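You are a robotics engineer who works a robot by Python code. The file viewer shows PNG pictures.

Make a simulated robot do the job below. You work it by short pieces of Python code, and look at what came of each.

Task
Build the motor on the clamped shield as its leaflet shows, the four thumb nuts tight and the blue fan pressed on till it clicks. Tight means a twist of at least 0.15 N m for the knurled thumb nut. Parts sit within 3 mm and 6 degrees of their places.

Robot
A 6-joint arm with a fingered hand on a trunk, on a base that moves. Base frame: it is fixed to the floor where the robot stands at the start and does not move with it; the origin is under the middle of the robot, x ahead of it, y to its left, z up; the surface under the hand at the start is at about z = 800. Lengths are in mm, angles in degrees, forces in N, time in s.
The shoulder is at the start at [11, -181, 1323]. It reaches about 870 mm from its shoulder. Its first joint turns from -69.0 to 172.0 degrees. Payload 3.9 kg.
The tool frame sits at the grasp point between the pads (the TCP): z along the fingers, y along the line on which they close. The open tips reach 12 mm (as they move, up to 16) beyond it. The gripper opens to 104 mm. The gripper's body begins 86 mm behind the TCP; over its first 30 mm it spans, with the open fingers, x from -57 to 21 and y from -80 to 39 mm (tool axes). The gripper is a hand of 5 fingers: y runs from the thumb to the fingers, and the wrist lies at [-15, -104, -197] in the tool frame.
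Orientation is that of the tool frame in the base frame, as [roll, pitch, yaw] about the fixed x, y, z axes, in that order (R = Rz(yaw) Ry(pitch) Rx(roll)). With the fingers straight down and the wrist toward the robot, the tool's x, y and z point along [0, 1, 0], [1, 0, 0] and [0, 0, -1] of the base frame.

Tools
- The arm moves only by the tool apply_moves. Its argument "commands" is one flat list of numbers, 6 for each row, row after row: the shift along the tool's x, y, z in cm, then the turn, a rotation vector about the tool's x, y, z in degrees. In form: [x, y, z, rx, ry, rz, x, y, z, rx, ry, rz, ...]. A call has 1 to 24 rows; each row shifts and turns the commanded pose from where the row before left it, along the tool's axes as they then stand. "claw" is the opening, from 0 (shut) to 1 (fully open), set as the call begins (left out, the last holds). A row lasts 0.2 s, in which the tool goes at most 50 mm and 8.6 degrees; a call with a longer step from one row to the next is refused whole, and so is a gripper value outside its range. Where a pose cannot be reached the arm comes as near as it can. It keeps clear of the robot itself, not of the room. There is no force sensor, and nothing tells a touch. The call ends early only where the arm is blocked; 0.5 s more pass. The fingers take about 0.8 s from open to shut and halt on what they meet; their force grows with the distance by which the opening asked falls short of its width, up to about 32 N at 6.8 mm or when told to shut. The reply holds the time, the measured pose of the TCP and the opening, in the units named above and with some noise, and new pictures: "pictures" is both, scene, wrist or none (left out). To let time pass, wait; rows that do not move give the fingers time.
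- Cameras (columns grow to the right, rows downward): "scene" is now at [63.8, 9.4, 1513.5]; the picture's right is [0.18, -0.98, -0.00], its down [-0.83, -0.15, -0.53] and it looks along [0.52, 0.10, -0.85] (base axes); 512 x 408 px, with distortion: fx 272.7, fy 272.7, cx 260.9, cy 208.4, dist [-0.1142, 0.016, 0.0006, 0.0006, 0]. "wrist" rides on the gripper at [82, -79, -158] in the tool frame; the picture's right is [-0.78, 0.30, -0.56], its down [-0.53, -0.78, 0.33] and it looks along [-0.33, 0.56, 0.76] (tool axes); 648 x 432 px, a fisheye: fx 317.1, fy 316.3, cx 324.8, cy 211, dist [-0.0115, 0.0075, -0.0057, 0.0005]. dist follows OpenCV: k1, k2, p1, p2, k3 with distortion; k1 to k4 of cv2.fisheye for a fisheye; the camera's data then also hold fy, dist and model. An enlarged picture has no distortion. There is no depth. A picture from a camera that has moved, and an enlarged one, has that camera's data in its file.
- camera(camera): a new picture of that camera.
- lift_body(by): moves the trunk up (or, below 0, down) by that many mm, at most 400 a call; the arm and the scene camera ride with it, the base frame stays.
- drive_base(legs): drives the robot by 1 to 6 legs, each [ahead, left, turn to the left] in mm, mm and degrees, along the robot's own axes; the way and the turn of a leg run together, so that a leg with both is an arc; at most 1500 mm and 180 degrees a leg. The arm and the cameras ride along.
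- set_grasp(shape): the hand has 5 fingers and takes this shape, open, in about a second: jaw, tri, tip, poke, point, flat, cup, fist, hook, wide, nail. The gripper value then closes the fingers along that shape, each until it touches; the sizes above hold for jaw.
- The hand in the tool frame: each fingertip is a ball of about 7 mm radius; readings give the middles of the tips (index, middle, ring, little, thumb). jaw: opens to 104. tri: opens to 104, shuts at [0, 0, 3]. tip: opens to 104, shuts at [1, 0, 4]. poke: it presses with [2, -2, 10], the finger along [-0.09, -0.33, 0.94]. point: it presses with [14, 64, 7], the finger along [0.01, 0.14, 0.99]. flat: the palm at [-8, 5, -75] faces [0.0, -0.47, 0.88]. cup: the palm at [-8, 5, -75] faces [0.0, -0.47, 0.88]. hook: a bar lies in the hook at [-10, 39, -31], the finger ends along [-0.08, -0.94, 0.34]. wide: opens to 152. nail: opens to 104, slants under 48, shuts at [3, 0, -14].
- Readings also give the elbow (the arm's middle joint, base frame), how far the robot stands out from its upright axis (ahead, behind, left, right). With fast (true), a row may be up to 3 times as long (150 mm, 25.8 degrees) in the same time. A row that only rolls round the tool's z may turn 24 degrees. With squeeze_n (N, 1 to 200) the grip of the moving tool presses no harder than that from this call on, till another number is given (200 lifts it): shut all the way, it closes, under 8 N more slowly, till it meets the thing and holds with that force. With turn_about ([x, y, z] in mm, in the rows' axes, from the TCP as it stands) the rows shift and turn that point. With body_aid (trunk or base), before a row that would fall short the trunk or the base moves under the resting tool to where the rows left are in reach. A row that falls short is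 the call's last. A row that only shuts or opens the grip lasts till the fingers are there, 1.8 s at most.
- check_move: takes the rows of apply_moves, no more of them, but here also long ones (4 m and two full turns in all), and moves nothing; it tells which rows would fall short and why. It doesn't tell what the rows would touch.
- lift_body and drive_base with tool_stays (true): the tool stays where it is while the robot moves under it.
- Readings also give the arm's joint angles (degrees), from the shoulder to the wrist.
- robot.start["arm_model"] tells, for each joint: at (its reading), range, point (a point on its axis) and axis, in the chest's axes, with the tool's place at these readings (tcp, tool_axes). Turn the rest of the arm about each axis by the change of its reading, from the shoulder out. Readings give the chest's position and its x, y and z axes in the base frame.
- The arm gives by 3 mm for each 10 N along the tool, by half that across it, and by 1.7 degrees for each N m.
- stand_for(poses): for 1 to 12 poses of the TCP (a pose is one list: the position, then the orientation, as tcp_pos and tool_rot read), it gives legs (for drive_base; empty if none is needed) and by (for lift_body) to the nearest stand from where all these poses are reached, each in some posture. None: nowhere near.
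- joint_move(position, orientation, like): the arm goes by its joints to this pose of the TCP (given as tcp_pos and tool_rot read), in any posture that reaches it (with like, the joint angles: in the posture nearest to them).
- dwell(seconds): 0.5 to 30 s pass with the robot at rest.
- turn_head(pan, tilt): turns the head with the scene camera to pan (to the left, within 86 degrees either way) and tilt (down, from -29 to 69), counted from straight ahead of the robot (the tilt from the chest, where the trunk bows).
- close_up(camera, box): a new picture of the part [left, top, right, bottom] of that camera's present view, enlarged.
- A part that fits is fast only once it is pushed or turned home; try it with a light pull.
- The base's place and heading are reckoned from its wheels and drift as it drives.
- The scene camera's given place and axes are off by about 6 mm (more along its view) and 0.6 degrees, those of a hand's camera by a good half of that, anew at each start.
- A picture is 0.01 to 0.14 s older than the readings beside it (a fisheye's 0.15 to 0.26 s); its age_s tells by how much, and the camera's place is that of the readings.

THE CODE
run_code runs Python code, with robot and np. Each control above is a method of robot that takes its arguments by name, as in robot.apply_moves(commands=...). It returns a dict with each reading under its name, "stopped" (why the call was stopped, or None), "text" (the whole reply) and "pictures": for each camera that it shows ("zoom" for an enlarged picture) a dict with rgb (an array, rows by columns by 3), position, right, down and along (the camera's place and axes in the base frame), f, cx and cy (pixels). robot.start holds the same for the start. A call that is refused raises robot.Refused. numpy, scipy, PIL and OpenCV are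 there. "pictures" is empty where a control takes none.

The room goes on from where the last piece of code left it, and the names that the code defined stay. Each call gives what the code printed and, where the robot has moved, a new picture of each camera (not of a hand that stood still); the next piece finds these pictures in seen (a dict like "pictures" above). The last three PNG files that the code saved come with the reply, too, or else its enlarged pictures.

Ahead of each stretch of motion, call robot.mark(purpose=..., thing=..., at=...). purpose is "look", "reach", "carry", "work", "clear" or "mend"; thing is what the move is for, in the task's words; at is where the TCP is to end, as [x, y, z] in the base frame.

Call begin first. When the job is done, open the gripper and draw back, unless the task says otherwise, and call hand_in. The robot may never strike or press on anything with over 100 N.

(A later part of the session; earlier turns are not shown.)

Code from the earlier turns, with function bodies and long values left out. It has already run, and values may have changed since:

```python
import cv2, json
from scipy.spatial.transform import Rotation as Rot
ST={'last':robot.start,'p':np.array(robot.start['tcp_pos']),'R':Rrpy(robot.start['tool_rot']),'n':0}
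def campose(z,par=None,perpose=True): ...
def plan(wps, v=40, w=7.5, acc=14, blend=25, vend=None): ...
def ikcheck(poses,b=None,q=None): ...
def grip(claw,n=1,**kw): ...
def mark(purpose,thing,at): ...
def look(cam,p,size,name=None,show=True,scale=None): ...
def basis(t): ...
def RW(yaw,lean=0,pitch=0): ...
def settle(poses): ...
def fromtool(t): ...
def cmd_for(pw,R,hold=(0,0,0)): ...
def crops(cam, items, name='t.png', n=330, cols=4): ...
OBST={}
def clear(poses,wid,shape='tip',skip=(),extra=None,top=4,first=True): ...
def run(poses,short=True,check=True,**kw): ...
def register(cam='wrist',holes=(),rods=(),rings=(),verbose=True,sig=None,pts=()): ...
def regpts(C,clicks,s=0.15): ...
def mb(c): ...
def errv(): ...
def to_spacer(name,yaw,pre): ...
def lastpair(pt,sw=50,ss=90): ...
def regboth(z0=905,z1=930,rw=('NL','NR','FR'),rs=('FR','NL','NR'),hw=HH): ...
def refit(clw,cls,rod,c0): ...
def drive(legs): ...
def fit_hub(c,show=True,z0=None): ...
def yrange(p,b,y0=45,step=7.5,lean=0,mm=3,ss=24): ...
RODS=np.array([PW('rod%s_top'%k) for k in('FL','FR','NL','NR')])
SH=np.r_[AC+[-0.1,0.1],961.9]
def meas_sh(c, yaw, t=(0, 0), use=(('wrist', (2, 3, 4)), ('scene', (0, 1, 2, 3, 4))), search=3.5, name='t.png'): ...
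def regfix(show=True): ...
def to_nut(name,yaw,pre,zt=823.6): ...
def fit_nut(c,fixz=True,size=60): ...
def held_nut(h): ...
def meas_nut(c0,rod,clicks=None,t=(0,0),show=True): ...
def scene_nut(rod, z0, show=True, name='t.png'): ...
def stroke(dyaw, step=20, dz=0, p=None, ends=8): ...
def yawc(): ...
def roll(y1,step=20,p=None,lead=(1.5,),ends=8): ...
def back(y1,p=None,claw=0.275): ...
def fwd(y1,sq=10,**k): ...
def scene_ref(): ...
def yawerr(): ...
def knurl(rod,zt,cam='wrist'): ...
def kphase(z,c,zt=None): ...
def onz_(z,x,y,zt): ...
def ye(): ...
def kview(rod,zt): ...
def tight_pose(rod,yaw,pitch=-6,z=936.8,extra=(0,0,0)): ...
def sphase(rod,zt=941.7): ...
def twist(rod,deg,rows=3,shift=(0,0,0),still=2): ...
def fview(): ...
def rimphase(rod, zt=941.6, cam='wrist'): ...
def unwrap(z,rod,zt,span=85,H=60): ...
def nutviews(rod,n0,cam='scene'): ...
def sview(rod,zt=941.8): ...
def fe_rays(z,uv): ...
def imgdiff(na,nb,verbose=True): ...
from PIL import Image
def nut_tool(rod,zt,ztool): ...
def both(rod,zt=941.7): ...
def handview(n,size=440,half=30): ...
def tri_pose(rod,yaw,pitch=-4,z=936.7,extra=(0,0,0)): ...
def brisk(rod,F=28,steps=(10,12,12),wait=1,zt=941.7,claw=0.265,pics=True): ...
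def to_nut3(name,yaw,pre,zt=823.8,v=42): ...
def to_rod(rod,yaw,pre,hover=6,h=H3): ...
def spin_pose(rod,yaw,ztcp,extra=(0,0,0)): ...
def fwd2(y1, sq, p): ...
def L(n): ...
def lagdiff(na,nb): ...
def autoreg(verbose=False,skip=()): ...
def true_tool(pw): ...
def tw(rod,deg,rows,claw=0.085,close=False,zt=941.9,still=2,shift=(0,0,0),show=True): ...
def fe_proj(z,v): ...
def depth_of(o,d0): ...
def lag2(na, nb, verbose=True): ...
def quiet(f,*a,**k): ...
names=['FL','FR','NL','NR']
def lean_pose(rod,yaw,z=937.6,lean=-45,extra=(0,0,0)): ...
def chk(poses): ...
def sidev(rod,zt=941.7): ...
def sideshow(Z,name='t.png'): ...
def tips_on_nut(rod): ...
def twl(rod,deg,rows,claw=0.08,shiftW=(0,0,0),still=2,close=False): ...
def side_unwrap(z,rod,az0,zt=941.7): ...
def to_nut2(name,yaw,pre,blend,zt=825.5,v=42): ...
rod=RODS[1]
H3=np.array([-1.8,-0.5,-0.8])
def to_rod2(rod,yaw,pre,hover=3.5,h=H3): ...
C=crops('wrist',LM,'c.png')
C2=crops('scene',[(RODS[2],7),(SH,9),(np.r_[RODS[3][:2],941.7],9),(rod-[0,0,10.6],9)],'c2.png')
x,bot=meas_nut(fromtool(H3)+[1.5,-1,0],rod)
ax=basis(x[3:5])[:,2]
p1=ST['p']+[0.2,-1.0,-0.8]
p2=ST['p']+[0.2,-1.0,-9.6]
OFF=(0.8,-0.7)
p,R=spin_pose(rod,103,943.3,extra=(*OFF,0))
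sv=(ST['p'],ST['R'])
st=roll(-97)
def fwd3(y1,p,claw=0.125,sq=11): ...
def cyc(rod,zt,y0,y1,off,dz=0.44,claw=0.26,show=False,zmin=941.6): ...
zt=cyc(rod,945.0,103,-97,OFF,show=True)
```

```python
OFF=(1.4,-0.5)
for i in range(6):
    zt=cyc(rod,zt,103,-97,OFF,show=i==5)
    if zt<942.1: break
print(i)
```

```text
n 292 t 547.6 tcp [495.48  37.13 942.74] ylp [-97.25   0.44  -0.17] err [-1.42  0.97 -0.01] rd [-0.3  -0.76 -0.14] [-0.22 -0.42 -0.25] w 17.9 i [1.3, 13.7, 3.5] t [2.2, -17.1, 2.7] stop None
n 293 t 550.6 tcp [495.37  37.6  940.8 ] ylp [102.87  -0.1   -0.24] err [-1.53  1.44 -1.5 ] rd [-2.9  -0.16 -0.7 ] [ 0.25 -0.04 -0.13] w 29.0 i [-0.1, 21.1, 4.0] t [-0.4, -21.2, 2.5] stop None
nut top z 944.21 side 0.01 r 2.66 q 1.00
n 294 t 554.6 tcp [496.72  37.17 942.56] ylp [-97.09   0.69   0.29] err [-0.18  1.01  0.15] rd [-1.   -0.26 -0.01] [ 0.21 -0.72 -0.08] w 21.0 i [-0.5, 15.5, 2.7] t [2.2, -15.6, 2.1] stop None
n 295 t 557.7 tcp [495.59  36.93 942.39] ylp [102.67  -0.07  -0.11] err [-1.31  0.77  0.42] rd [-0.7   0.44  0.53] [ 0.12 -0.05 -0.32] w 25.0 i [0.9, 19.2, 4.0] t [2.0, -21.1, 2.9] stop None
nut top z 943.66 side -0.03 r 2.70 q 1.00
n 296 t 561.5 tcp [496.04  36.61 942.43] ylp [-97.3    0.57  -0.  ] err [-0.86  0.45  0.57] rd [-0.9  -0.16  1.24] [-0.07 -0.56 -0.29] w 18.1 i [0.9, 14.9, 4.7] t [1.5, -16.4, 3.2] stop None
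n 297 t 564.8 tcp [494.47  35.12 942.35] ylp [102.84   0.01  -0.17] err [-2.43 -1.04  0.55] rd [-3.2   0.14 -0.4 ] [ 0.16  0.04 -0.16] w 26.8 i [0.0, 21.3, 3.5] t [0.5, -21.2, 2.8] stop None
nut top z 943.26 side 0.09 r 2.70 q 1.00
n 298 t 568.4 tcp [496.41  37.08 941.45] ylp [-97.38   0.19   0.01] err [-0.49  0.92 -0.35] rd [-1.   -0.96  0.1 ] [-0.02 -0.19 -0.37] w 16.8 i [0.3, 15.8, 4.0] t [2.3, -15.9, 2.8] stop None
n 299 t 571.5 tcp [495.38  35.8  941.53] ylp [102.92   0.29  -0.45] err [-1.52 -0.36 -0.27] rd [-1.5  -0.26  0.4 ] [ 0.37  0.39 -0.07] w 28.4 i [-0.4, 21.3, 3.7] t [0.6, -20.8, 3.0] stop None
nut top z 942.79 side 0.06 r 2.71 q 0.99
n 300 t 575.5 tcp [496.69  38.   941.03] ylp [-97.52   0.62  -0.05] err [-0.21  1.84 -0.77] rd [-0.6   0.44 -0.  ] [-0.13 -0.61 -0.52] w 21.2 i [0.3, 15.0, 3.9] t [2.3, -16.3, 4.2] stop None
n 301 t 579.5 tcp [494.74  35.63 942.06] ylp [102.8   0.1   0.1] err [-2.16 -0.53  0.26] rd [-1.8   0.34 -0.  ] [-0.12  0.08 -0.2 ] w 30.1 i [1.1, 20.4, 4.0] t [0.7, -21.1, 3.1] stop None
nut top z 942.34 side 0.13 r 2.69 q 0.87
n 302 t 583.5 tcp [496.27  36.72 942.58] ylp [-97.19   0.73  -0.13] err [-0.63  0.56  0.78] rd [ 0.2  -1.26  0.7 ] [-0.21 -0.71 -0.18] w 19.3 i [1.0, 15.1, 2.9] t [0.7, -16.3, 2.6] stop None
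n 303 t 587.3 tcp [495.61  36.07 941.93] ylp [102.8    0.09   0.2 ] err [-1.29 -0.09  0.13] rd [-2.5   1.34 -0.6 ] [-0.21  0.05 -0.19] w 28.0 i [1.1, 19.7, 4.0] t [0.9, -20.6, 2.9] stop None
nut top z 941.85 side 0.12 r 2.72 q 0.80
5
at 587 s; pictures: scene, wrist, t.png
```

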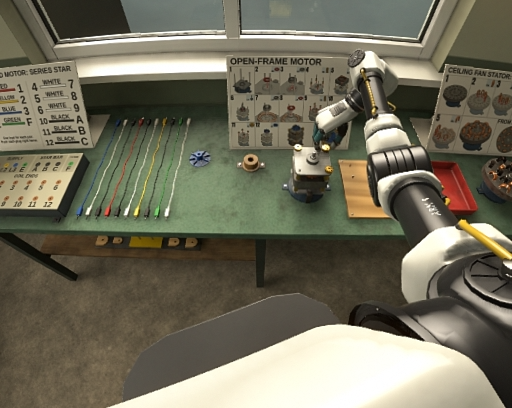

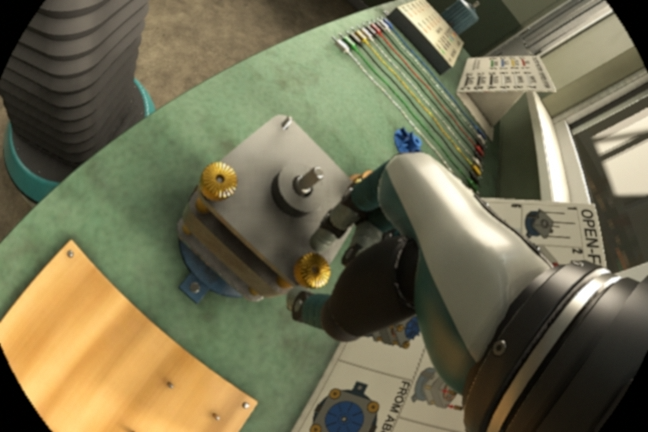

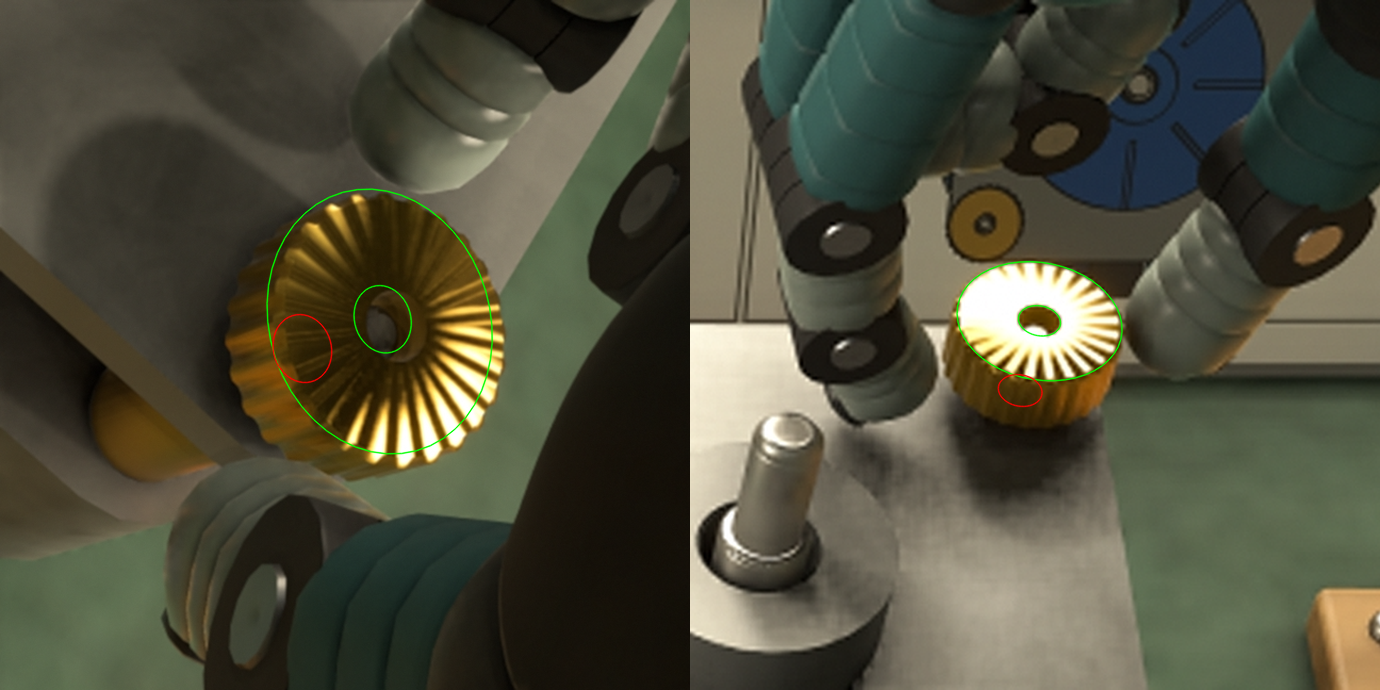

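```python
qs=np.array([20,30,0,90,30,-65,-50.])
for ri in (1,2):
  for lean in (-45,):
    for yaw in range(-45,181,15):
        R=RW(yaw,lean,0); p=cmd_for(np.r_[RODS[ri][:2],937.3],R,[0,-0.3,2.3])
        q0=qs.copy(); q0[6]=10-yaw; q0[4]=np.clip(yaw-55,-60,85)
        c=ikcheck([(p,R)],q=q0); d,s=quiet(clear,[(p,R),(p+0.01,R)],28,'tip',skip=('rod'+names[ri],'nut'+names[ri],'topplate'),first=False,top=2)
        print(names[ri],lean,yaw,'margin %.0f err %.1f sing %d'%(c['margin'],c['err'],c['sing']),c['q'],s.strip())
```

```text
FR -45 -45 margin 7 err 0.0 sing 11 [ 60.   4.   0.   9. -50. -90.  58.] clear [('hub', (2.7, 'thumb', 0.0)), ('shaft', (12.2, 'thumb', 0.0))]
FR -45 -30 margin 17 err 0.0 sing 63 [ 42.   3.   0.  43. -53. -89.  37.] clear [('hub', (-0.8, 'thumb', 0.0)), ('shaft', (4.9, 'thumb', 0.0))]
FR -45 -15 margin 15 err 0.0 sing 85 [ 32.   3.   0.  60. -52. -82.  23.] clear [('shaft', (-4.1, 'thumb', 0.0)), ('hub', (-0.9, 'thumb', 0.0))]
FR -45 0 margin 14 err 0.0 sing 92 [ 24.   4.   0.  73. -47. -73.  10.] clear [('shaft', (-5.1, 'thumb', 0.0)), ('hub', (2.4, 'thumb', 0.0))]
FR -45 15 margin 14 err 0.0 sing 89 [ 17.   7.   0.  84. -37. -66.  -4.] clear [('shaft', (-0.2, 'thumb', 0.0)), ('hub', (7.4, 'thumb', 0.0))]
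FR -45 30 margin 16 err 0.0 sing 86 [ 11.  11.   0.  93. -23. -59. -17.] clear [('shaft', (7.1, 'thumb', 0.0)), ('hub', (14.7, 'thumb', 0.0))]
FR -45 45 margin 20 err 0.0 sing 88 [  6.  18.   0. 100.  -6. -54. -31.] clear [('shaft', (16.4, 'thumb', 0.0)), ('nutFL', (18.8, 'index', 0.0))]
FR -45 60 margin 27 err 0.0 sing 86 [  2.  27.   0. 103.  15. -49. -44.] clear [('shaft', (11.0, 'index', 0.0)), ('hub', (16.7, 'index', 0.0))]
FR -45 75 margin 36 err 0.0 sing 72 [ -0.  37.   0. 104.  39. -45. -61.] clear [('shaft', (0.7, 'index', 0.0)), ('hub', (7.8, 'index', 0.0))]
FR -45 90 margin 44 err 0.0 sing 60 [  0.  46.   0. 100.  67. -45. -84.] clear [('shaft', (-6.6, 'index', 0.0)), ('hub', (2.0, 'index', 0.0))]
FR -45 105 margin 52 err 0.0 sing 66 [   7.   49.    0.   91.   88.  -55. -109.] clear [('shaft', (-4.8, 'index', 0.0)), ('hub', (-1.1, 'index', 0.0))]
FR -45 120 margin 41 err 0.0 sing 64 [  17.   47.    0.   77.   96.  -74. -127.] clear [('hub', (-1.5, 'index', 0.0)), ('shaft', (5.0, 'index', 0.0))]
FR -45 135 margin 21 err 0.0 sing 48 [  31.   42.    0.   59.   91.  -94. -143.] clear [('hub', (1.4, 'index', 0.0)), ('shaft', (13.6, 'index', 0.0))]
FR -45 150 margin 3 err 17.5 sing 21 [  55.   35.    0.   25.   71. -109. -169.] clear [('hub', (7.7, 'index', 0.0)), ('nutNR', (17.4, 'index', 0.0))]
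FR -45 165 margin -20 err 50.8 sing 30 [  71.   29.    0.    2.   48. -121. -192.] clear [('hub', (14.5, 'index', 0.0)), ('nutNR', (22.1, 'index', 0.0))]
FR -45 180 margin -47 err 188.7 sing 44 [  65.   27.    0.   14.   32. -137. -219.] clear [('hub', (19.0, 'index', 0.0)), ('nutNR', (29.0, 'index', 0.0))]
NL -45 -45 margin 8 err 0.0 sing 68 [  40.   -6.    0.   46.  -56. -108.   49.] clear [('hub', (1.4, 'index', 0.0)), ('shaft', (13.6, 'index', 0.0))]
NL -45 -30 margin 4 err 0.0 sing 87 [ 32.  -8.   0.  60. -62. -99.  35.] clear [('hub', (7.7, 'index', 0.0)), ('nutFL', (17.3, 'index', 0.0))]
NL -45 -15 margin -0 err 0.0 sing 99 [ 24. -10.   0.  73. -64. -88.  22.] clear [('hub', (14.5, 'index', 0.0)), ('nutFL', (22.0, 'index', 0.0))]
NL -45 0 margin -3 err 0.0 sing 98 [ 16. -11.   0.  84. -61. -77.   9.] clear [('hub', (19.0, 'index', 0.0)), ('nutFL', (28.9, 'index', 0.0))]
NL -45 15 margin -6 err 0.0 sing 88 [ 10. -10.   0.  94. -54. -67.  -5.] clear [('hub', (24.3, 'index', 0.0)), ('stack', (31.8, 'index', 0.0))]
NL -45 30 margin -7 err 0.0 sing 81 [  4.  -8.   0. 103. -40. -60. -21.] clear [('hub', (29.9, 'index', 0.0)), ('stack', (32.0, 'index', 0.0))]
NL -45 45 margin -4 err 0.0 sing 84 [ -0.  -3.   0. 111. -22. -58. -37.] clear [('stack', (33.0, 'index', 0.0)), ('hub', (35.0, 'thumb', 0.0))]
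NL -45 60 margin 5 err 0.0 sing 86 [ -4.   7.   0. 116.  -1. -57. -49.] clear [('hub', (29.5, 'thumb', 0.0)), ('stack', (32.3, 'thumb', 0.0))]
NL -45 75 margin 16 err 0.0 sing 78 [ -7.  19.   0. 119.  20. -55. -59.] clear [('hub', (23.8, 'thumb', 0.0)), ('stack', (32.0, 'thumb', 0.0))]
NL -45 90 margin 26 err 0.0 sing 69 [ -8.  33.   0. 118.  44. -50. -71.] clear [('hub', (18.4, 'thumb', 0.0)), ('nutNR', (28.5, 'thumb', 0.0))]
NL -45 105 margin 30 err 0.0 sing 62 [ -6.  43.   0. 114.  69. -50. -90.] clear [('hub', (13.7, 'thumb', 0.0)), ('nutNR', (23.7, 'thumb', 0.0))]
NL -45 120 margin 39 err 0.0 sing 71 [   0.   46.    0.  105.   88.  -61. -110.] clear [('hub', (8.1, 'thumb', 0.0)), ('shaft', (20.0, 'thumb', 0.0))]
NL -45 135 margin 37 err 0.0 sing 76 [   9.   44.    0.   94.   95.  -78. -125.] clear [('hub', (2.7, 'thumb', 0.0)), ('shaft', (12.1, 'thumb', 0.0))]
NL -45 150 margin 18 err 0.0 sing 71 [  20.   39.    0.   82.   94.  -97. -138.] clear [('hub', (-0.8, 'thumb', 0.0)), ('shaft', (4.9, 'thumb', 0.0))]
NL -45 165 margin 0 err 0.0 sing 59 [  31.   33.    0.   68.   86. -115. -151.] clear [('shaft', (-4.1, 'thumb', 0.0)), ('hub', (-0.9, 'thumb', 0.0))]
NL -45 180 margin -12 err 0.0 sing 35 [  44.   27.    0.   49.   70. -127. -170.] clear [('shaft', (-5.1, 'thumb', 0.0)), ('hub', (2.4, 'thumb', 0.0))]
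at 587 s; pictures: none, as the robot has not moved
```

```python
SV=[sview(rod)]
pz=spin_pose(rod,103,941.4,extra=(1.6,-0.4,0))[0]
fwd3(45,pz,claw=0.10,sq=18); print(ST['last']['fingertips'][0],ST['last']['fingertips'][4])
nut_tool(rod,941.75,-0.5); SV.append(sview(rod)); scene_nut(rod,941.75)
Image.fromarray(np.vstack([unwrap(s,rod,941.75) for s in SV[-5:]])).save('u.png')
```

```text
n 304 t 589.6 tcp [491.65  36.1  940.05] ylp [44.58  0.29  0.06] err [-5.45 -0.16 -1.55] rd [-6.8  -1.66 -1.8 ] [ 0.16  0.24 -0.41] w 19.5 i [11.6, 1.4, -0.1] t [-2.1, -11.9, 2.5] stop None
[11.6, 1.4, -0.1] [-2.1, -11.9, 2.5]
knurl (2.17, 0.047) nut in tool [-1.14  0.22 -1.71] ye [-0.41 -0.5 ]
  at tool z -0.5: [-1.78  0.83]
nut top z 941.72 side -0.19 r 2.71 q 0.80
at 590 s; pictures: scene, wrist, t.png, u.png
```

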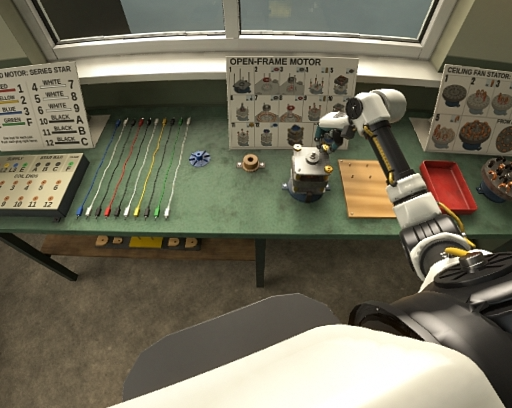

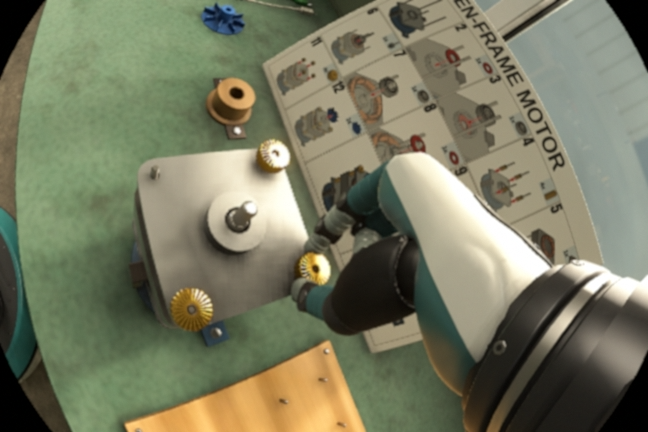

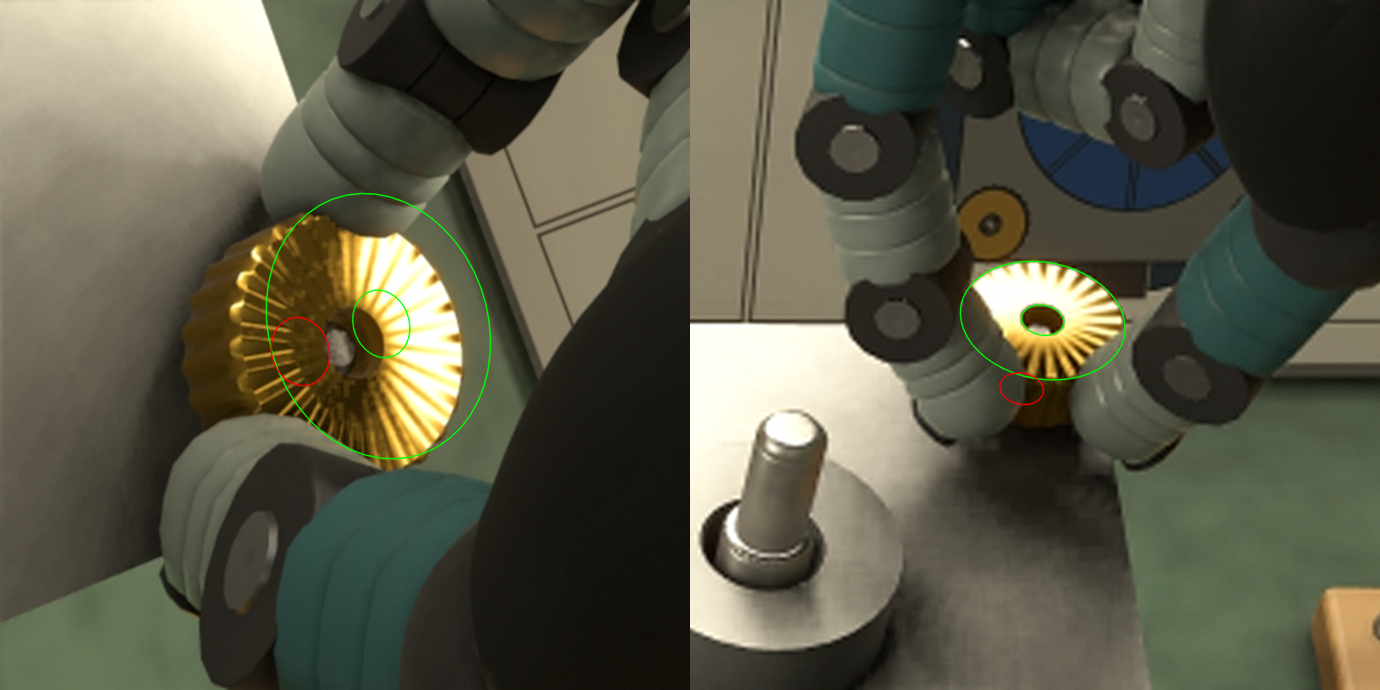

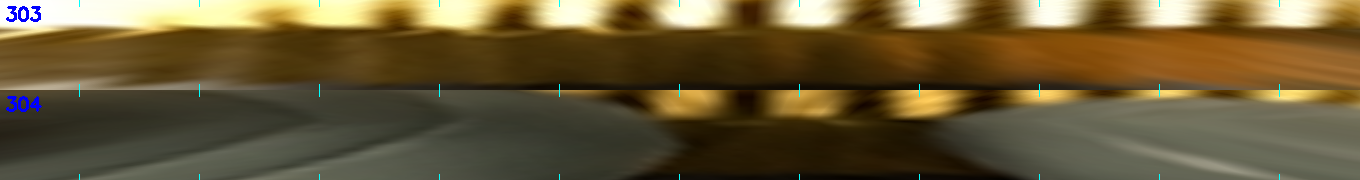

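```python
grip(0.29,n=2); SV.append(sview(rod)); scene_nut(rod,941.75)
Image.fromarray(np.vstack([unwrap(s,rod,941.75) for s in SV[-5:]])).save('u.png')
OBST['nutFR']=(RODS[1][0],RODS[1][1],11.3,942)
def lean_pose(rod,yaw,z=937.7,lean=-45,extra=(0,0,0),past=2.2):
    R=RW(yaw,lean,0); hh=np.array([-np.cos(np.radians(lean)),0,-np.sin(np.radians(lean))])
    return cmd_for(np.r_[rod[:2],z],R,np.array([0.3,-0.5,3.5])-past*hh)+np.asarray(extra,float),R
pL,RL=lean_pose(rod,57,extra=(1.8,-0.3,0))
ps=settle(plan([(0.5*(ST['p']+pL)+[0,0,2],RW(51,-22)),(pL+[0,0,1.0],RL)],v=40,w=8.3,acc=22,vend=14,blend=100))
print(len(ps),ikcheck(ps)); clear(ps,31,'tip',skip=('rodFR',),top=5); print(chk(ps+[lean_pose(rod,30)]))
```

```text
n 305 t 591.6 tcp [495.18  37.22 940.91] ylp [44.7   0.21  0.02] err [-1.92  0.96 -0.69] rd [-2.1   0.54 -1.1 ] [ 0.13  0.16 -0.3 ] w 30.3 i [0.3, 22.0, 3.4] t [-0.4, -23.9, 2.5] stop None
nut top z 941.88 side 0.09 r 2.73 q 0.85
10 {'margin': np.float64(26.1), 'sing': 84, 'err': np.float64(0.0), 'dq': np.float64(6.4), 'q': array([  3.,  25.,   0., 103.,  11., -51., -41.])}
clear [('topplate', (1.7, 'index', 0.0)), ('nutFR', (3.2, 'thumb', 0.4)), ('shaft', (16.2, 'index', 0.8)), ('nutFL', (19.3, 'index', 0.8)), ('hub', (22.0, 'index', 0.8))]
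every row is in reach
fingertips at the last pose, as now bent (base frame): [[515.0, 45.0, 938.0], [477.0, 59.0, 981.0], [476.0, 52.0, 998.0], [478.0, 49.0, 1010.0], [474.0, 23.0, 938.0]]
at 592 s; pictures: scene, wrist, t.png, u.png
```

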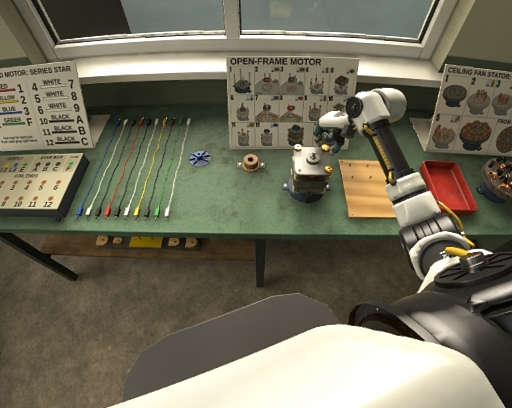

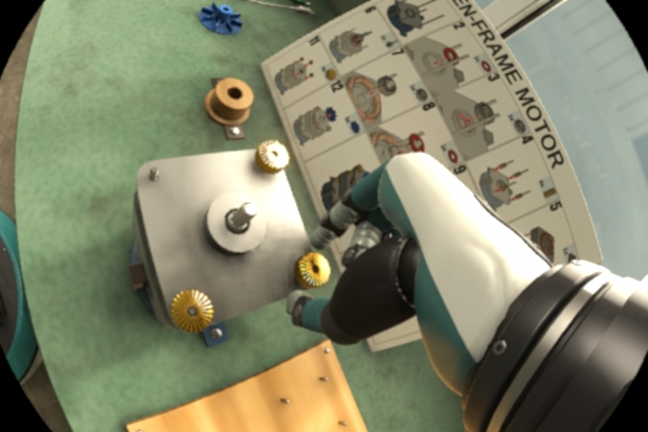

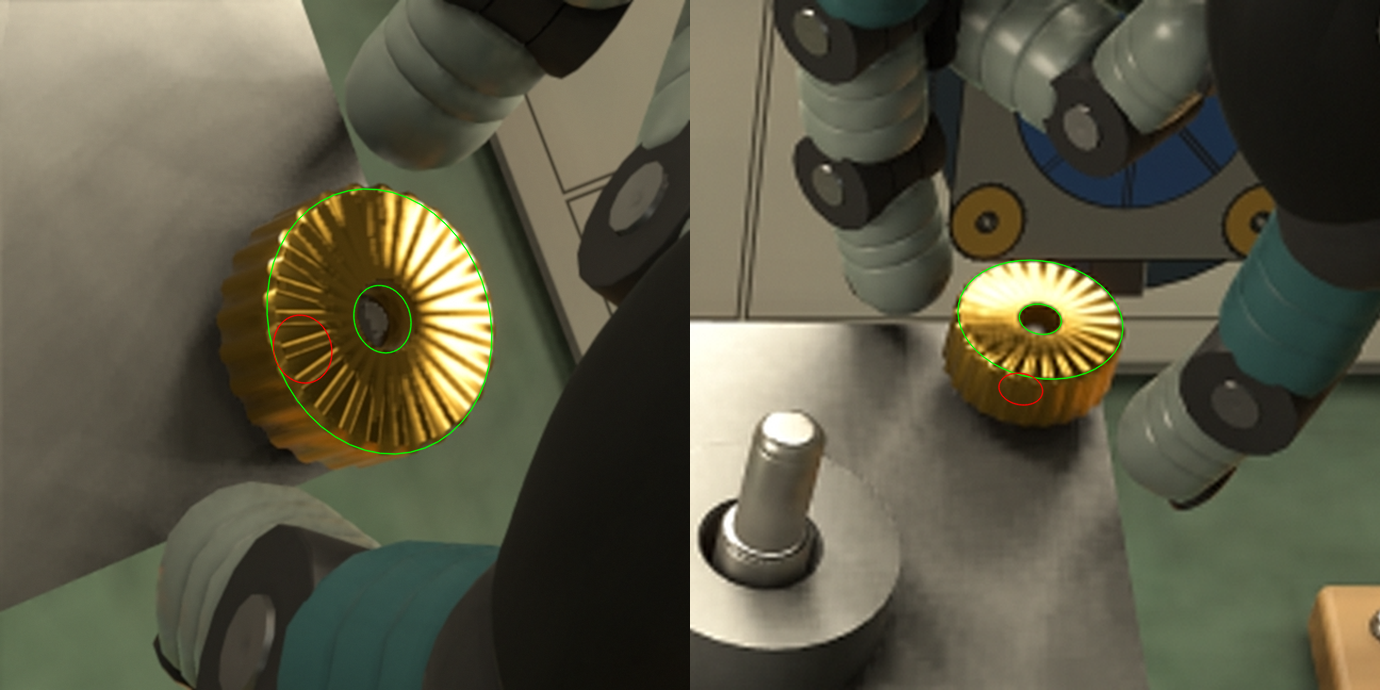

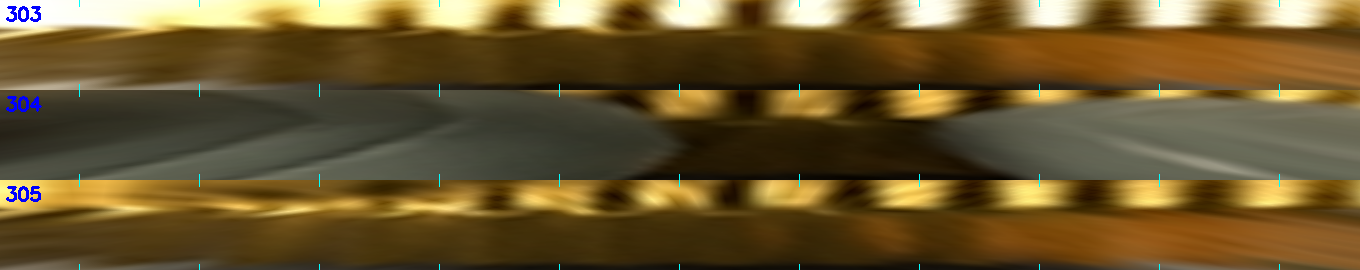

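```python
import inspect
print(chk(ps)); print(np.array([p for p,R in ps]).round(1))
mark('reach','FR thumb nut',ps[-1][0])
run(ps,claw=0.31)
C=crops('wrist',[(np.r_[RODS[2][:2],939.6],8),(SH,10),(np.r_[RODS[0][:2],941.7],8),(np.r_[RODS[3][:2],941.7],8),('fan',16),('screwL',8),('screwR',8),('n4',14)],name='t.png')
print([c[0] for c in C])
```

```text
every row is in reach
fingertips at the last pose, as now bent (base frame): [[510.0, 53.0, 939.0], [470.0, 48.0, 982.0], [473.0, 42.0, 999.0], [476.0, 40.0, 1011.0], [484.0, 15.0, 939.0]]
[[497.1  36.3 941.9]
 [497.2  36.4 942.3]
 [497.3  36.5 942.7]
 [497.3  36.6 942.7]
 [497.4  36.6 942.5]
 [497.5  36.7 942.1]
 [497.5  36.8 941.7]
 [497.5  36.8 941.6]
 [497.5  36.8 941.6]
 [497.5  36.8 941.6]]
n 306 t 593.7 tcp [495.32  36.91 942.43] ylp [ 56.9  -44.59   0.18] err [-2.2   0.09  0.84] rd [-3.12  0.39 -0.99] [ 0.12  0.41 -0.18] w 31.7 i [0.2, 23.1, 3.7] t [-0.4, -23.9, 2.5] stop None
[array([417.68, 115.16, 939.6 ]), array([457.58,  75.31, 961.9 ]), array([497.59, 115.27, 941.7 ]), array([417.73,  35.14, 941.7 ]), 'screwL', 'screwR']
at 594 s; pictures: scene, wrist, t.png
```

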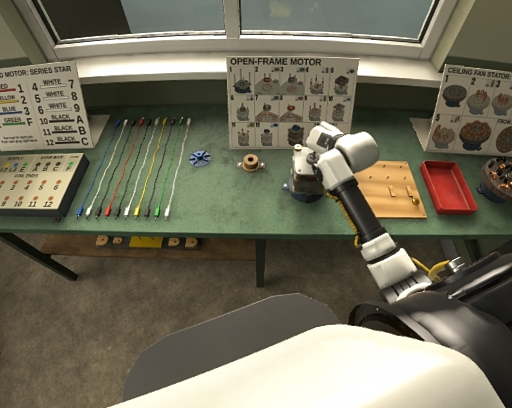

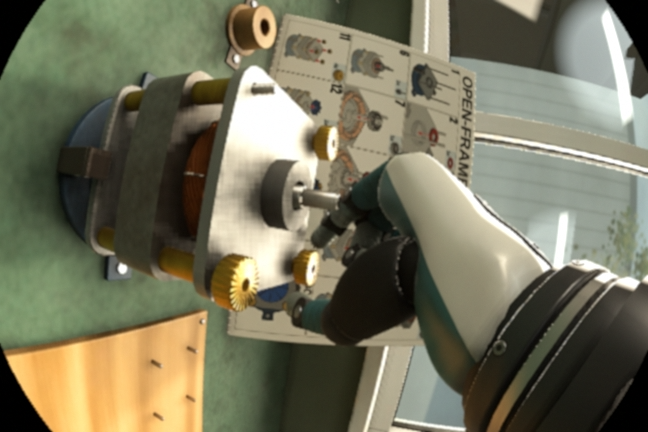

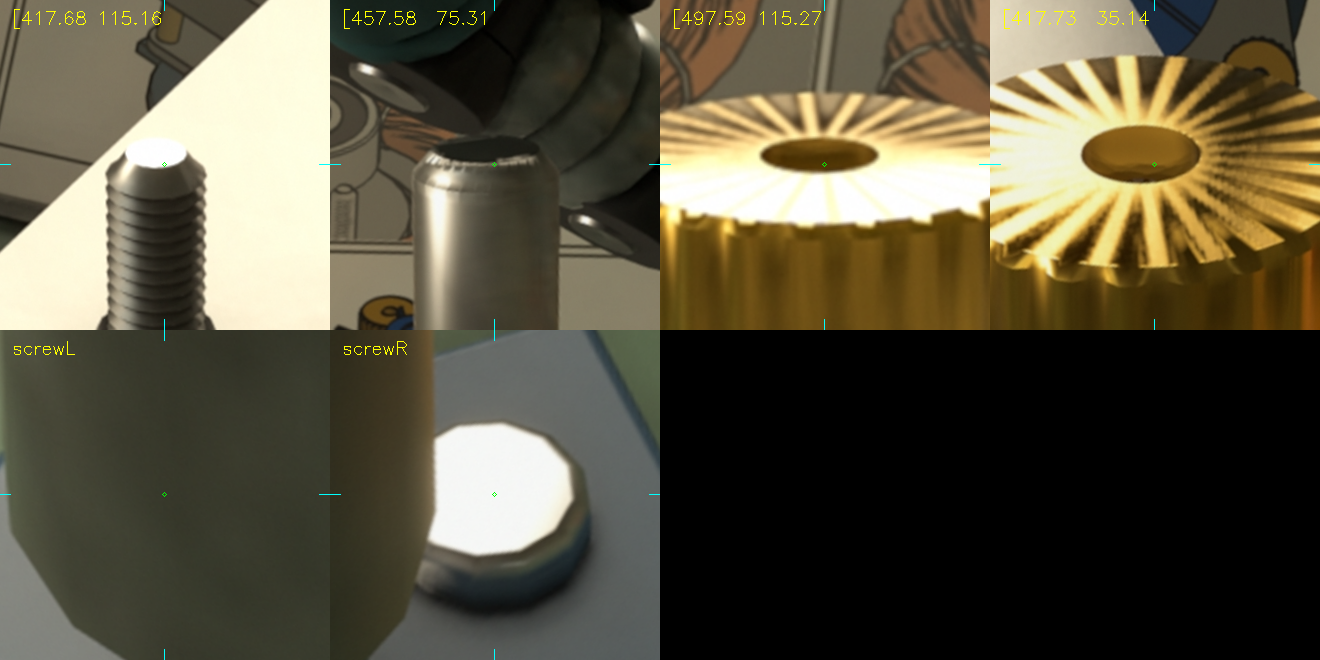

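```python
register('wrist',pts=regpts(C,[(156,153),(486,149),(819,155),(1141,154),(490,488)]),sig=[1.5,1.5,1.5,.3,.3,.3])
tips_on_nut(rod); print(errv())
WV=[look('wrist',np.r_[rod[:2],937.6],60,show=False)]; sideshow(WV)
```

```text
reg wrist [-0.11 -0.4  -0.58  0.12 -0.03  0.14] res [ 0.66  0.11 -2.46 -0.35  0.4  -0.23 -0.06  0.38  0.03  0.11]
   index past the axis 2.1, along y 22.7, R 22.8, z 939.1
   thumb past the axis 1.7, along y -24.3, R 24.4, z 940.4
[-2.66  0.24 -0.07]
at 594 s; pictures: t.png
```

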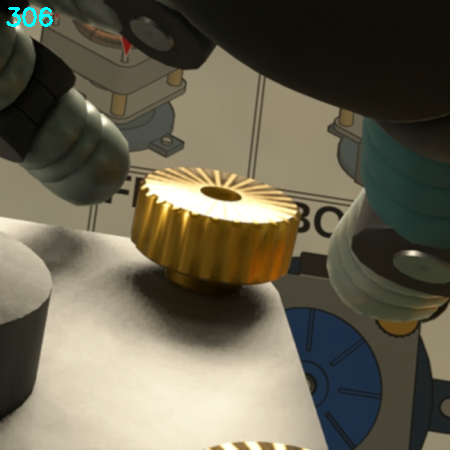

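```python
yv=ST['R'][:,1]
p=ST['p']+[0,0,-2.0]+0.6*yv
mark('work','FR thumb nut',p)
run([(p,ST['R'])]*2)
twl(rod,11,2,close=True); sideshow(WV)
```

```text
n 307 t 594.3 tcp [495.68  38.03 939.97] ylp [ 56.72 -44.53   0.05] err [-2.17  0.71  0.39] rd [-2.25  0.18 -0.79] [ 0.23  0.41 -0.27] w 31.7 i [0.2, 23.1, 3.7] t [-0.4, -23.9, 2.5] stop None
n 308 t 596.1 tcp [496.73  36.   939.43] ylp [ 45.85 -44.99   0.29] err [-1.33 -1.31 -0.16] rd [-1.86 -0.21 -0.99] [-0.14  0.14 -0.31] w 14.9 i [0.5, 13.4, 4.2] t [-1.2, -14.7, 1.8] stop None
   tips [[0.5, 13.4, 4.2], [-1.2, -14.7, 1.8]] ye [-0.31 -0.27]
   index past the axis 3.8, along y 13.6, R 14.2, z 936.1
   thumb past the axis 3.3, along y -14.5, R 14.8, z 939.1
at 596 s; pictures: scene, wrist, t.png
```

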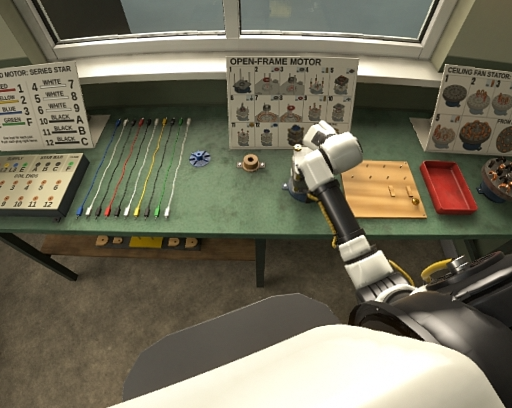

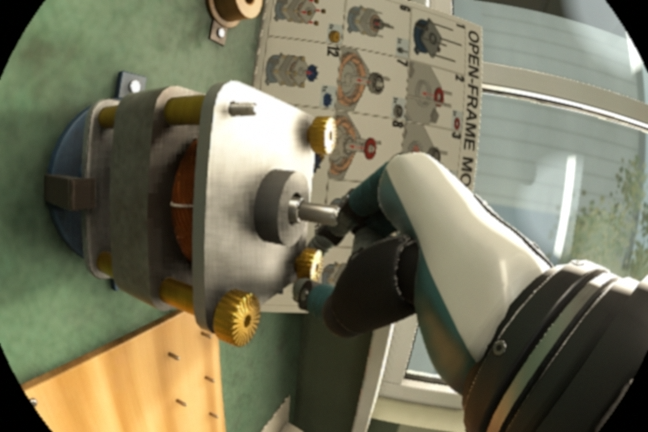

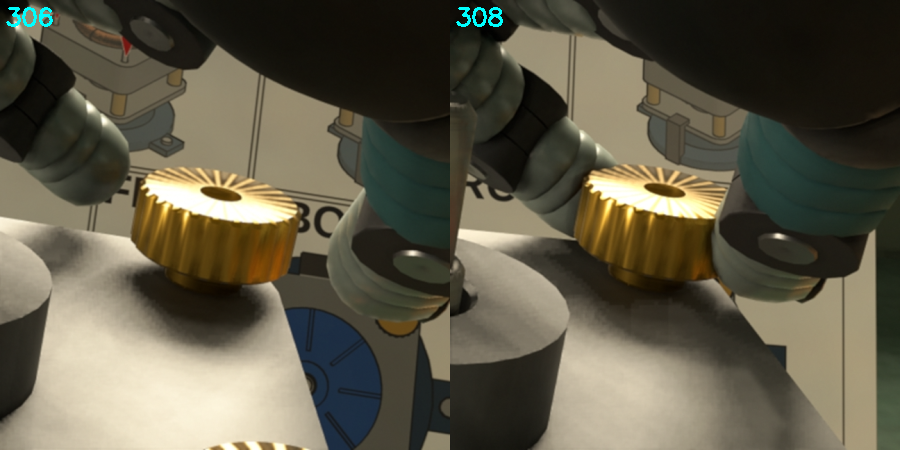

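```python
for n in range(240,309):
    try:
        l=L(n)
    except Exception as e: continue
    print(n,{k:(np.round(v,1) if not isinstance(v,(str,dict,list)) and v is not None and np.size(v)<4 else '') for k,v in l.items() if k in('w','t','cmd')}, np.round(Rot.from_matrix(l['cmdR']).as_euler('xyz',degrees=True),0))
print(l.keys())
```

```text
240 {'cmd': array([496.4, 115.6, 940.3])} [175.   0. 175.]
241 {'cmd': array([496.4, 115.6, 940.3])} [175.   0. 175.]
242 {'cmd': array([496. , 116. , 940.3])} [175.   0. 164.]
243 {'cmd': array([496. , 116. , 940.3])} [175.   0. 164.]
244 {'cmd': array([497.5, 116.5, 941. ])} [178.   0. 170.]
245 {'cmd': array([499. , 116. , 941.7])} [178.   0. 170.]
246 {'cmd': array([499. , 116. , 941.7])} [178.   0. 170.]
247 {'cmd': array([498.7, 115.8, 941.7])} [178.   0. 159.]
248 {'cmd': array([498.9, 115.6, 941.7])} [178.   0. 148.]
249 {'cmd': array([498.8, 115.5, 941.7])} [178.   0. 137.]
250 {'cmd': array([497.6, 115.4, 941.7])} [178.  -0. 100.]
251 {'cmd': array([496.9, 115.7, 941.7])} [178.   0.  63.]
252 {'cmd': array([496.7, 116.2, 941.7])} [178.  -0.  41.]
253 {'cmd': array([497.3, 117.1, 941.7])} [178.   0.  30.]
254 {'cmd': array([498. , 118. , 941.6])} [178.  -0.  19.]
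255 {'cmd': array([497.9, 117.7, 941.6])} [178.   0.  11.]
256 {'cmd': array([497.9, 117.7, 941.6])} [178.   0.  11.]
257 {'cmd': array([495.5, 117.8, 941.2])} [180.   0.  14.]
258 {'cmd': array([498.3, 116.6, 941.2])} [-180.    0. -168.]
259 {'cmd': array([498.3, 116.6, 941.2])} [-180.    0. -168.]
260 {'cmd': array([497.6, 115.7, 942.3])} [-180.    0. -168.]
261 {'cmd': array([497.5, 115.5, 942.3])} [-180.    0. -179.]
262 {'cmd': array([497. , 115.2, 942.3])} [-180.    0.  170.]
263 {'cmd': array([496.3, 114.7, 942.3])} [180.   0. 159.]
264 {'cmd': array([495.8, 114.6, 942.3])} [180.   0. 150.]
265 {'cmd': array([495.5, 114.5, 942.3])} [180.   0. 144.]
266 {'cmd': array([494.5, 115. , 942.3])} [180.   0. 135.]
267 {'cmd': array([494.5, 115. , 942.3])} [180.   0. 135.]
268 {'cmd': array([495.2, 117. , 941.7])} [180.   0. 174.]
269 {'cmd': array([495.1, 117.4, 941.7])} [180.   0. 163.]
270 {'cmd': array([495.1, 117.4, 941.7])} [180.   0. 163.]
271 {'cmd': array([492.1, 123.4, 989.7])} [180.  14. 152.]
272 {'cmd': array([492.1, 123.4, 989.7])} [180.  14. 152.]
273 {'cmd': array([494.6, 121.2, 942.8])} [180.  45. 126.]
274 {'cmd': array([495.8, 119.7, 939.9])} [180.  45. 126.]
275 {'cmd': array([495.8, 119.7, 939.9])} [180.  45. 126.]
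276 {'cmd': array([498.5, 117.7, 939.9])} [-180.   45.  115.]
277 {'cmd': array([498.9, 118.8, 939.9])} [180.  45. 106.]
278 {'cmd': array([498.9, 118.8, 939.9])} [180.  45. 106.]
279 {'cmd': array([499.1, 118.5, 939.9])} [180.  45.  95.]
280 {'cmd': array([499.3, 118.2, 939.9])} [-180.   45.   85.]
281 {'cmd': array([499.3, 118.2, 939.9])} [-180.   45.   85.]
282 {'cmd': array([ 385. , -195.3,  825.7])} [-180.    0.  156.]
283 {'cmd': array([ 387.4, -195. ,  823.5])} [-180.    0.  156.]
284 {'cmd': array([ 387.4, -195. ,  823.5])} [-180.    0.  156.]
285 {'cmd': array([ 387.4, -195. ,  823.5])} [-180.    0.  156.]
286 {'cmd': array([ 387.5, -195. ,  849.6])} [180.   0. 157.]
287 {'cmd': array([494.6,  36.8, 954.8])} [-180.    0. -170.]
288 {'cmd': array([494.8,  35.8, 945.2])} [-180.    0. -170.]
289 {'cmd': array([496.3,  36. , 943.5])} [-180.    0. -167.]
290 {'cmd': array([496.3,  36. , 943.2])} [180.   0.  -7.]
291 {'cmd': array([496.3,  36. , 942.8])} [-180.    0. -167.]
292 {'cmd': array([496.9,  36.2, 942.7])} [180.   0.  -7.]
293 {'cmd': array([496.9,  36.2, 942.3])} [-180.    0. -167.]
294 {'cmd': array([496.9,  36.2, 942.4])} [180.   0.  -7.]
295 {'cmd': array([496.9,  36.2, 942. ])} [-180.    0. -167.]
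296 {'cmd': array([496.9,  36.2, 941.9])} [180.   0.  -7.]
297 {'cmd': array([496.9,  36.2, 941.8])} [-180.    0. -167.]
298 {'cmd': array([496.9,  36.2, 941.8])} [180.   0.  -7.]
299 {'cmd': array([496.9,  36.2, 941.8])} [-180.    0. -167.]
300 {'cmd': array([496.9,  36.2, 941.8])} [180.   0.  -7.]
301 {'cmd': array([496.9,  36.2, 941.8])} [-180.    0. -167.]
302 {'cmd': array([496.9,  36.2, 941.8])} [180.   0.  -7.]
303 {'cmd': array([496.9,  36.2, 941.8])} [-180.    0. -167.]
304 {'cmd': array([497.1,  36.3, 941.6])} [180.   0. 135.]
305 {'cmd': array([497.1,  36.3, 941.6])} [180.   0. 135.]
306 {'cmd': array([497.5,  36.8, 941.6])} [180.  45. 147.]
307 {'cmd': array([497.8,  37.3, 939.6])} [180.  45. 147.]
308 {'cmd': array([498.1,  37.3, 939.6])} [180.  45. 136.]
dict_keys(['stopped', 'text', 'time', 'tcp_pos', 'tool_rot', 'gripper_width', 'shape', 'fingertips', 'joint angles', 'elbow', "joints allow a turn about the tool's z of", 'trunk travel left (down, up)', 'robot x, y, heading', 'stands out', 'chest position', 'chest axes', 'head pan, tilt', 'cmd', 'cmdR', 'pm', 'Rm'])
at 596 s; pictures: none, as the robot has not moved
```

```python
for n in list(range(273,282))+[306,307,308]:
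    l=L(n); print(n,l['gripper_width'],l['fingertips'][0],l['fingertips'][4])
o=campose(WV[0])[0]; az=np.degrees(np.arctan2(*(o-rod)[[1,0]])); print(az)
Image.fromarray(cv2.resize(np.vstack([side_unwrap(z,rod,az-5) for z in WV]),None,fx=1,fy=2)).save('u.png')
```

```text
273 29.8 [0.4, 23.0, 4.1] [0.6, -24.7, 3.4]
274 29.8 [0.4, 23.0, 4.1] [0.6, -24.7, 3.4]
275 16.3 [0.9, 13.7, 2.7] [2.4, -12.4, 1.6]
276 16.7 [2.1, 13.4, 3.6] [0.7, -13.8, 1.9]
277 13.2 [2.9, 9.5, 2.5] [4.8, -8.4, 0.9]
278 34.1 [0.0, 24.8, 4.0] [0.5, -24.3, 2.8]
279 15.6 [1.1, 12.9, 3.4] [-1.1, -15.7, 2.4]
280 15.3 [1.1, 12.9, 3.4] [-1.8, -17.0, 3.7]
281 31.3 [1.2, 22.9, 4.6] [-0.3, -24.2, 3.0]
306 31.7 [0.2, 23.1, 3.7] [-0.4, -23.9, 2.5]
307 31.7 [0.2, 23.1, 3.7] [-0.4, -23.9, 2.5]
308 14.9 [0.5, 13.4, 4.2] [-1.2, -14.7, 1.8]
171.43088879061602
at 596 s; pictures: u.png
```

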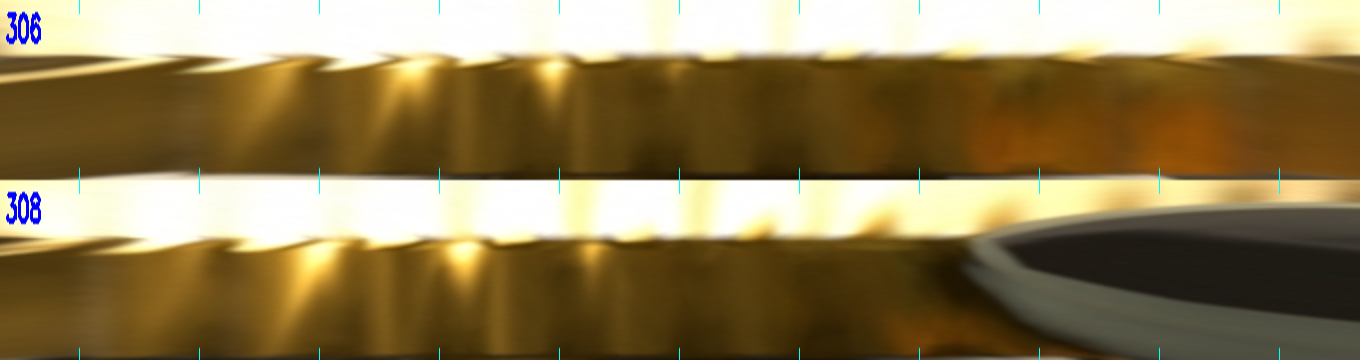

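```python
twl(rod,16,3); sideshow(WV)
Image.fromarray(cv2.resize(np.vstack([side_unwrap(z,rod,az-15) for z in WV]),None,fx=1,fy=2)).save('u.png')
```

```text
n 309 t 597.2 tcp [495.28  34.95 938.59] ylp [ 30.03 -44.81   0.16] err [-2.72 -2.16 -1.  ] rd [-1.9  -0.2  -1.09] [ 0.11  0.19 -0.04] w 14.9 i [1.1, 15.4, 4.8] t [-1.2, -14.7, 1.8] stop None
   tips [[1.1, 15.4, 4.8], [-1.2, -14.7, 1.8]] ye [-0.04  0.1 ]
   index past the axis 3.9, along y 14.2, R 14.7, z 934.4
   thumb past the axis 3.4, along y -15.9, R 16.3, z 938.2
at 597 s; pictures: scene, wrist, t.png, u.png
```

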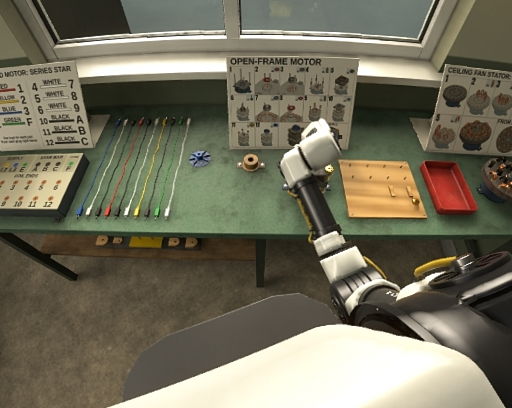

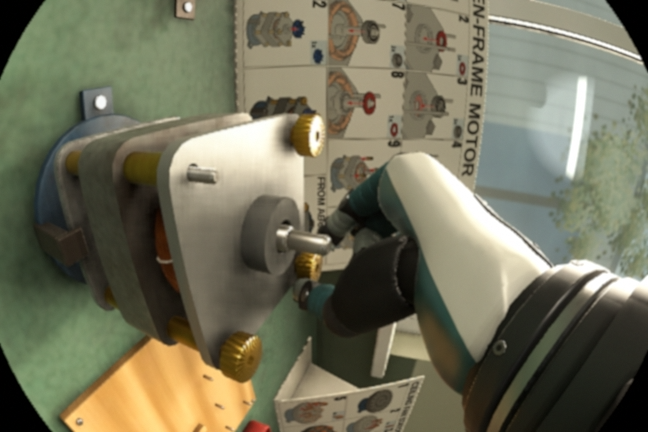

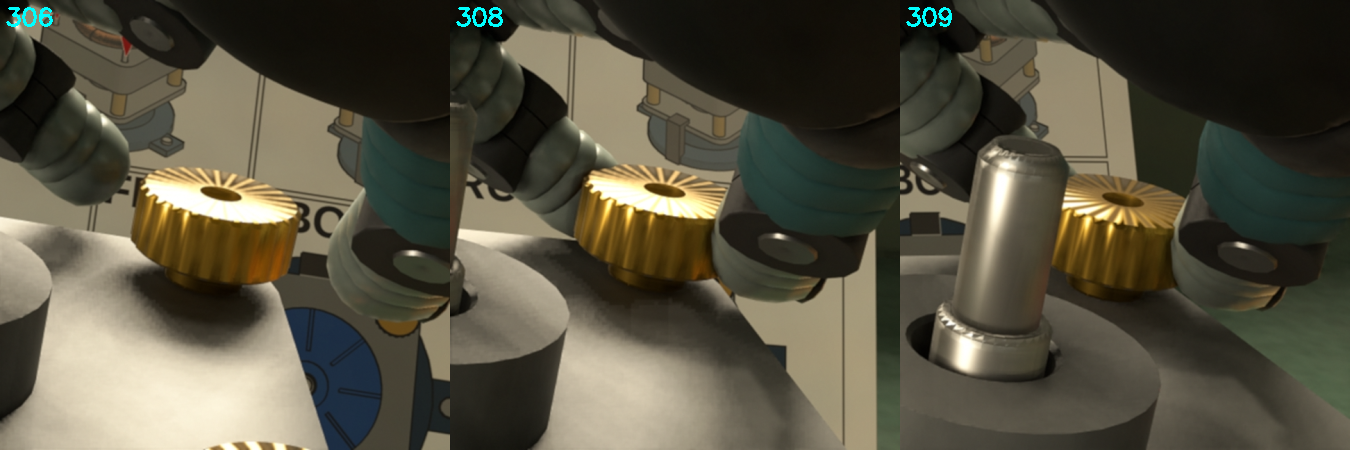

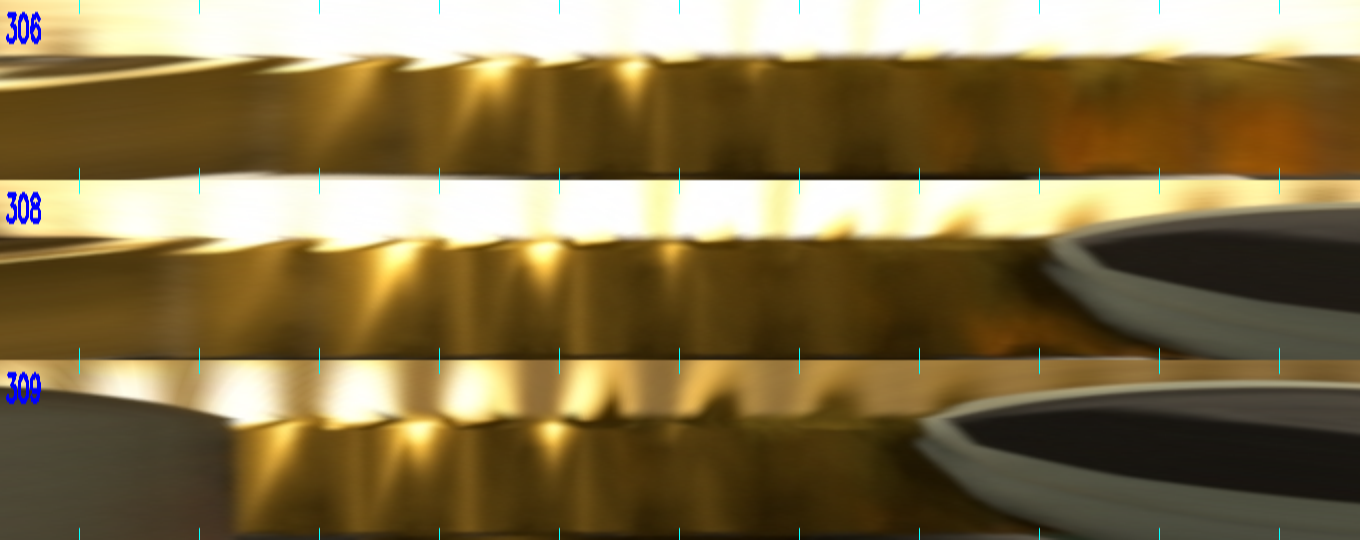

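```python
nh=ST['n']; grip(0.31,n=2); x=lag2(nh,ST['n']); print('spring-back',-(ST['R']@x[3:])[2])
C=crops('wrist',[(np.r_[RODS[2][:2],939.6],8),(SH,10),(np.r_[RODS[0][:2],941.7],8),(np.r_[RODS[3][:2],941.7],8),(np.r_[RODS[1][:2],941.7],8),('screwL',8),('screwR',8)],name='t.png')
```

```text
n 310 t 598.8 tcp [494.99  37.08 938.94] ylp [ 30.04 -44.72   0.14] err [-3.01 -0.03 -0.65] rd [-1.4   0.1  -0.79] [ 0.2   0.23 -0.02] w 34.7 i [-0.5, 23.7, 4.1] t [0.0, -24.9, 3.1] stop None
309 310 n 256 shift [ 1.12  0.08 -1.48] rot [ 0.25 -0.01  0.23] sd [0.03 0.01] res 0.12
spring-back 0.333494419345279
at 599 s; pictures: scene, wrist, t.png
```

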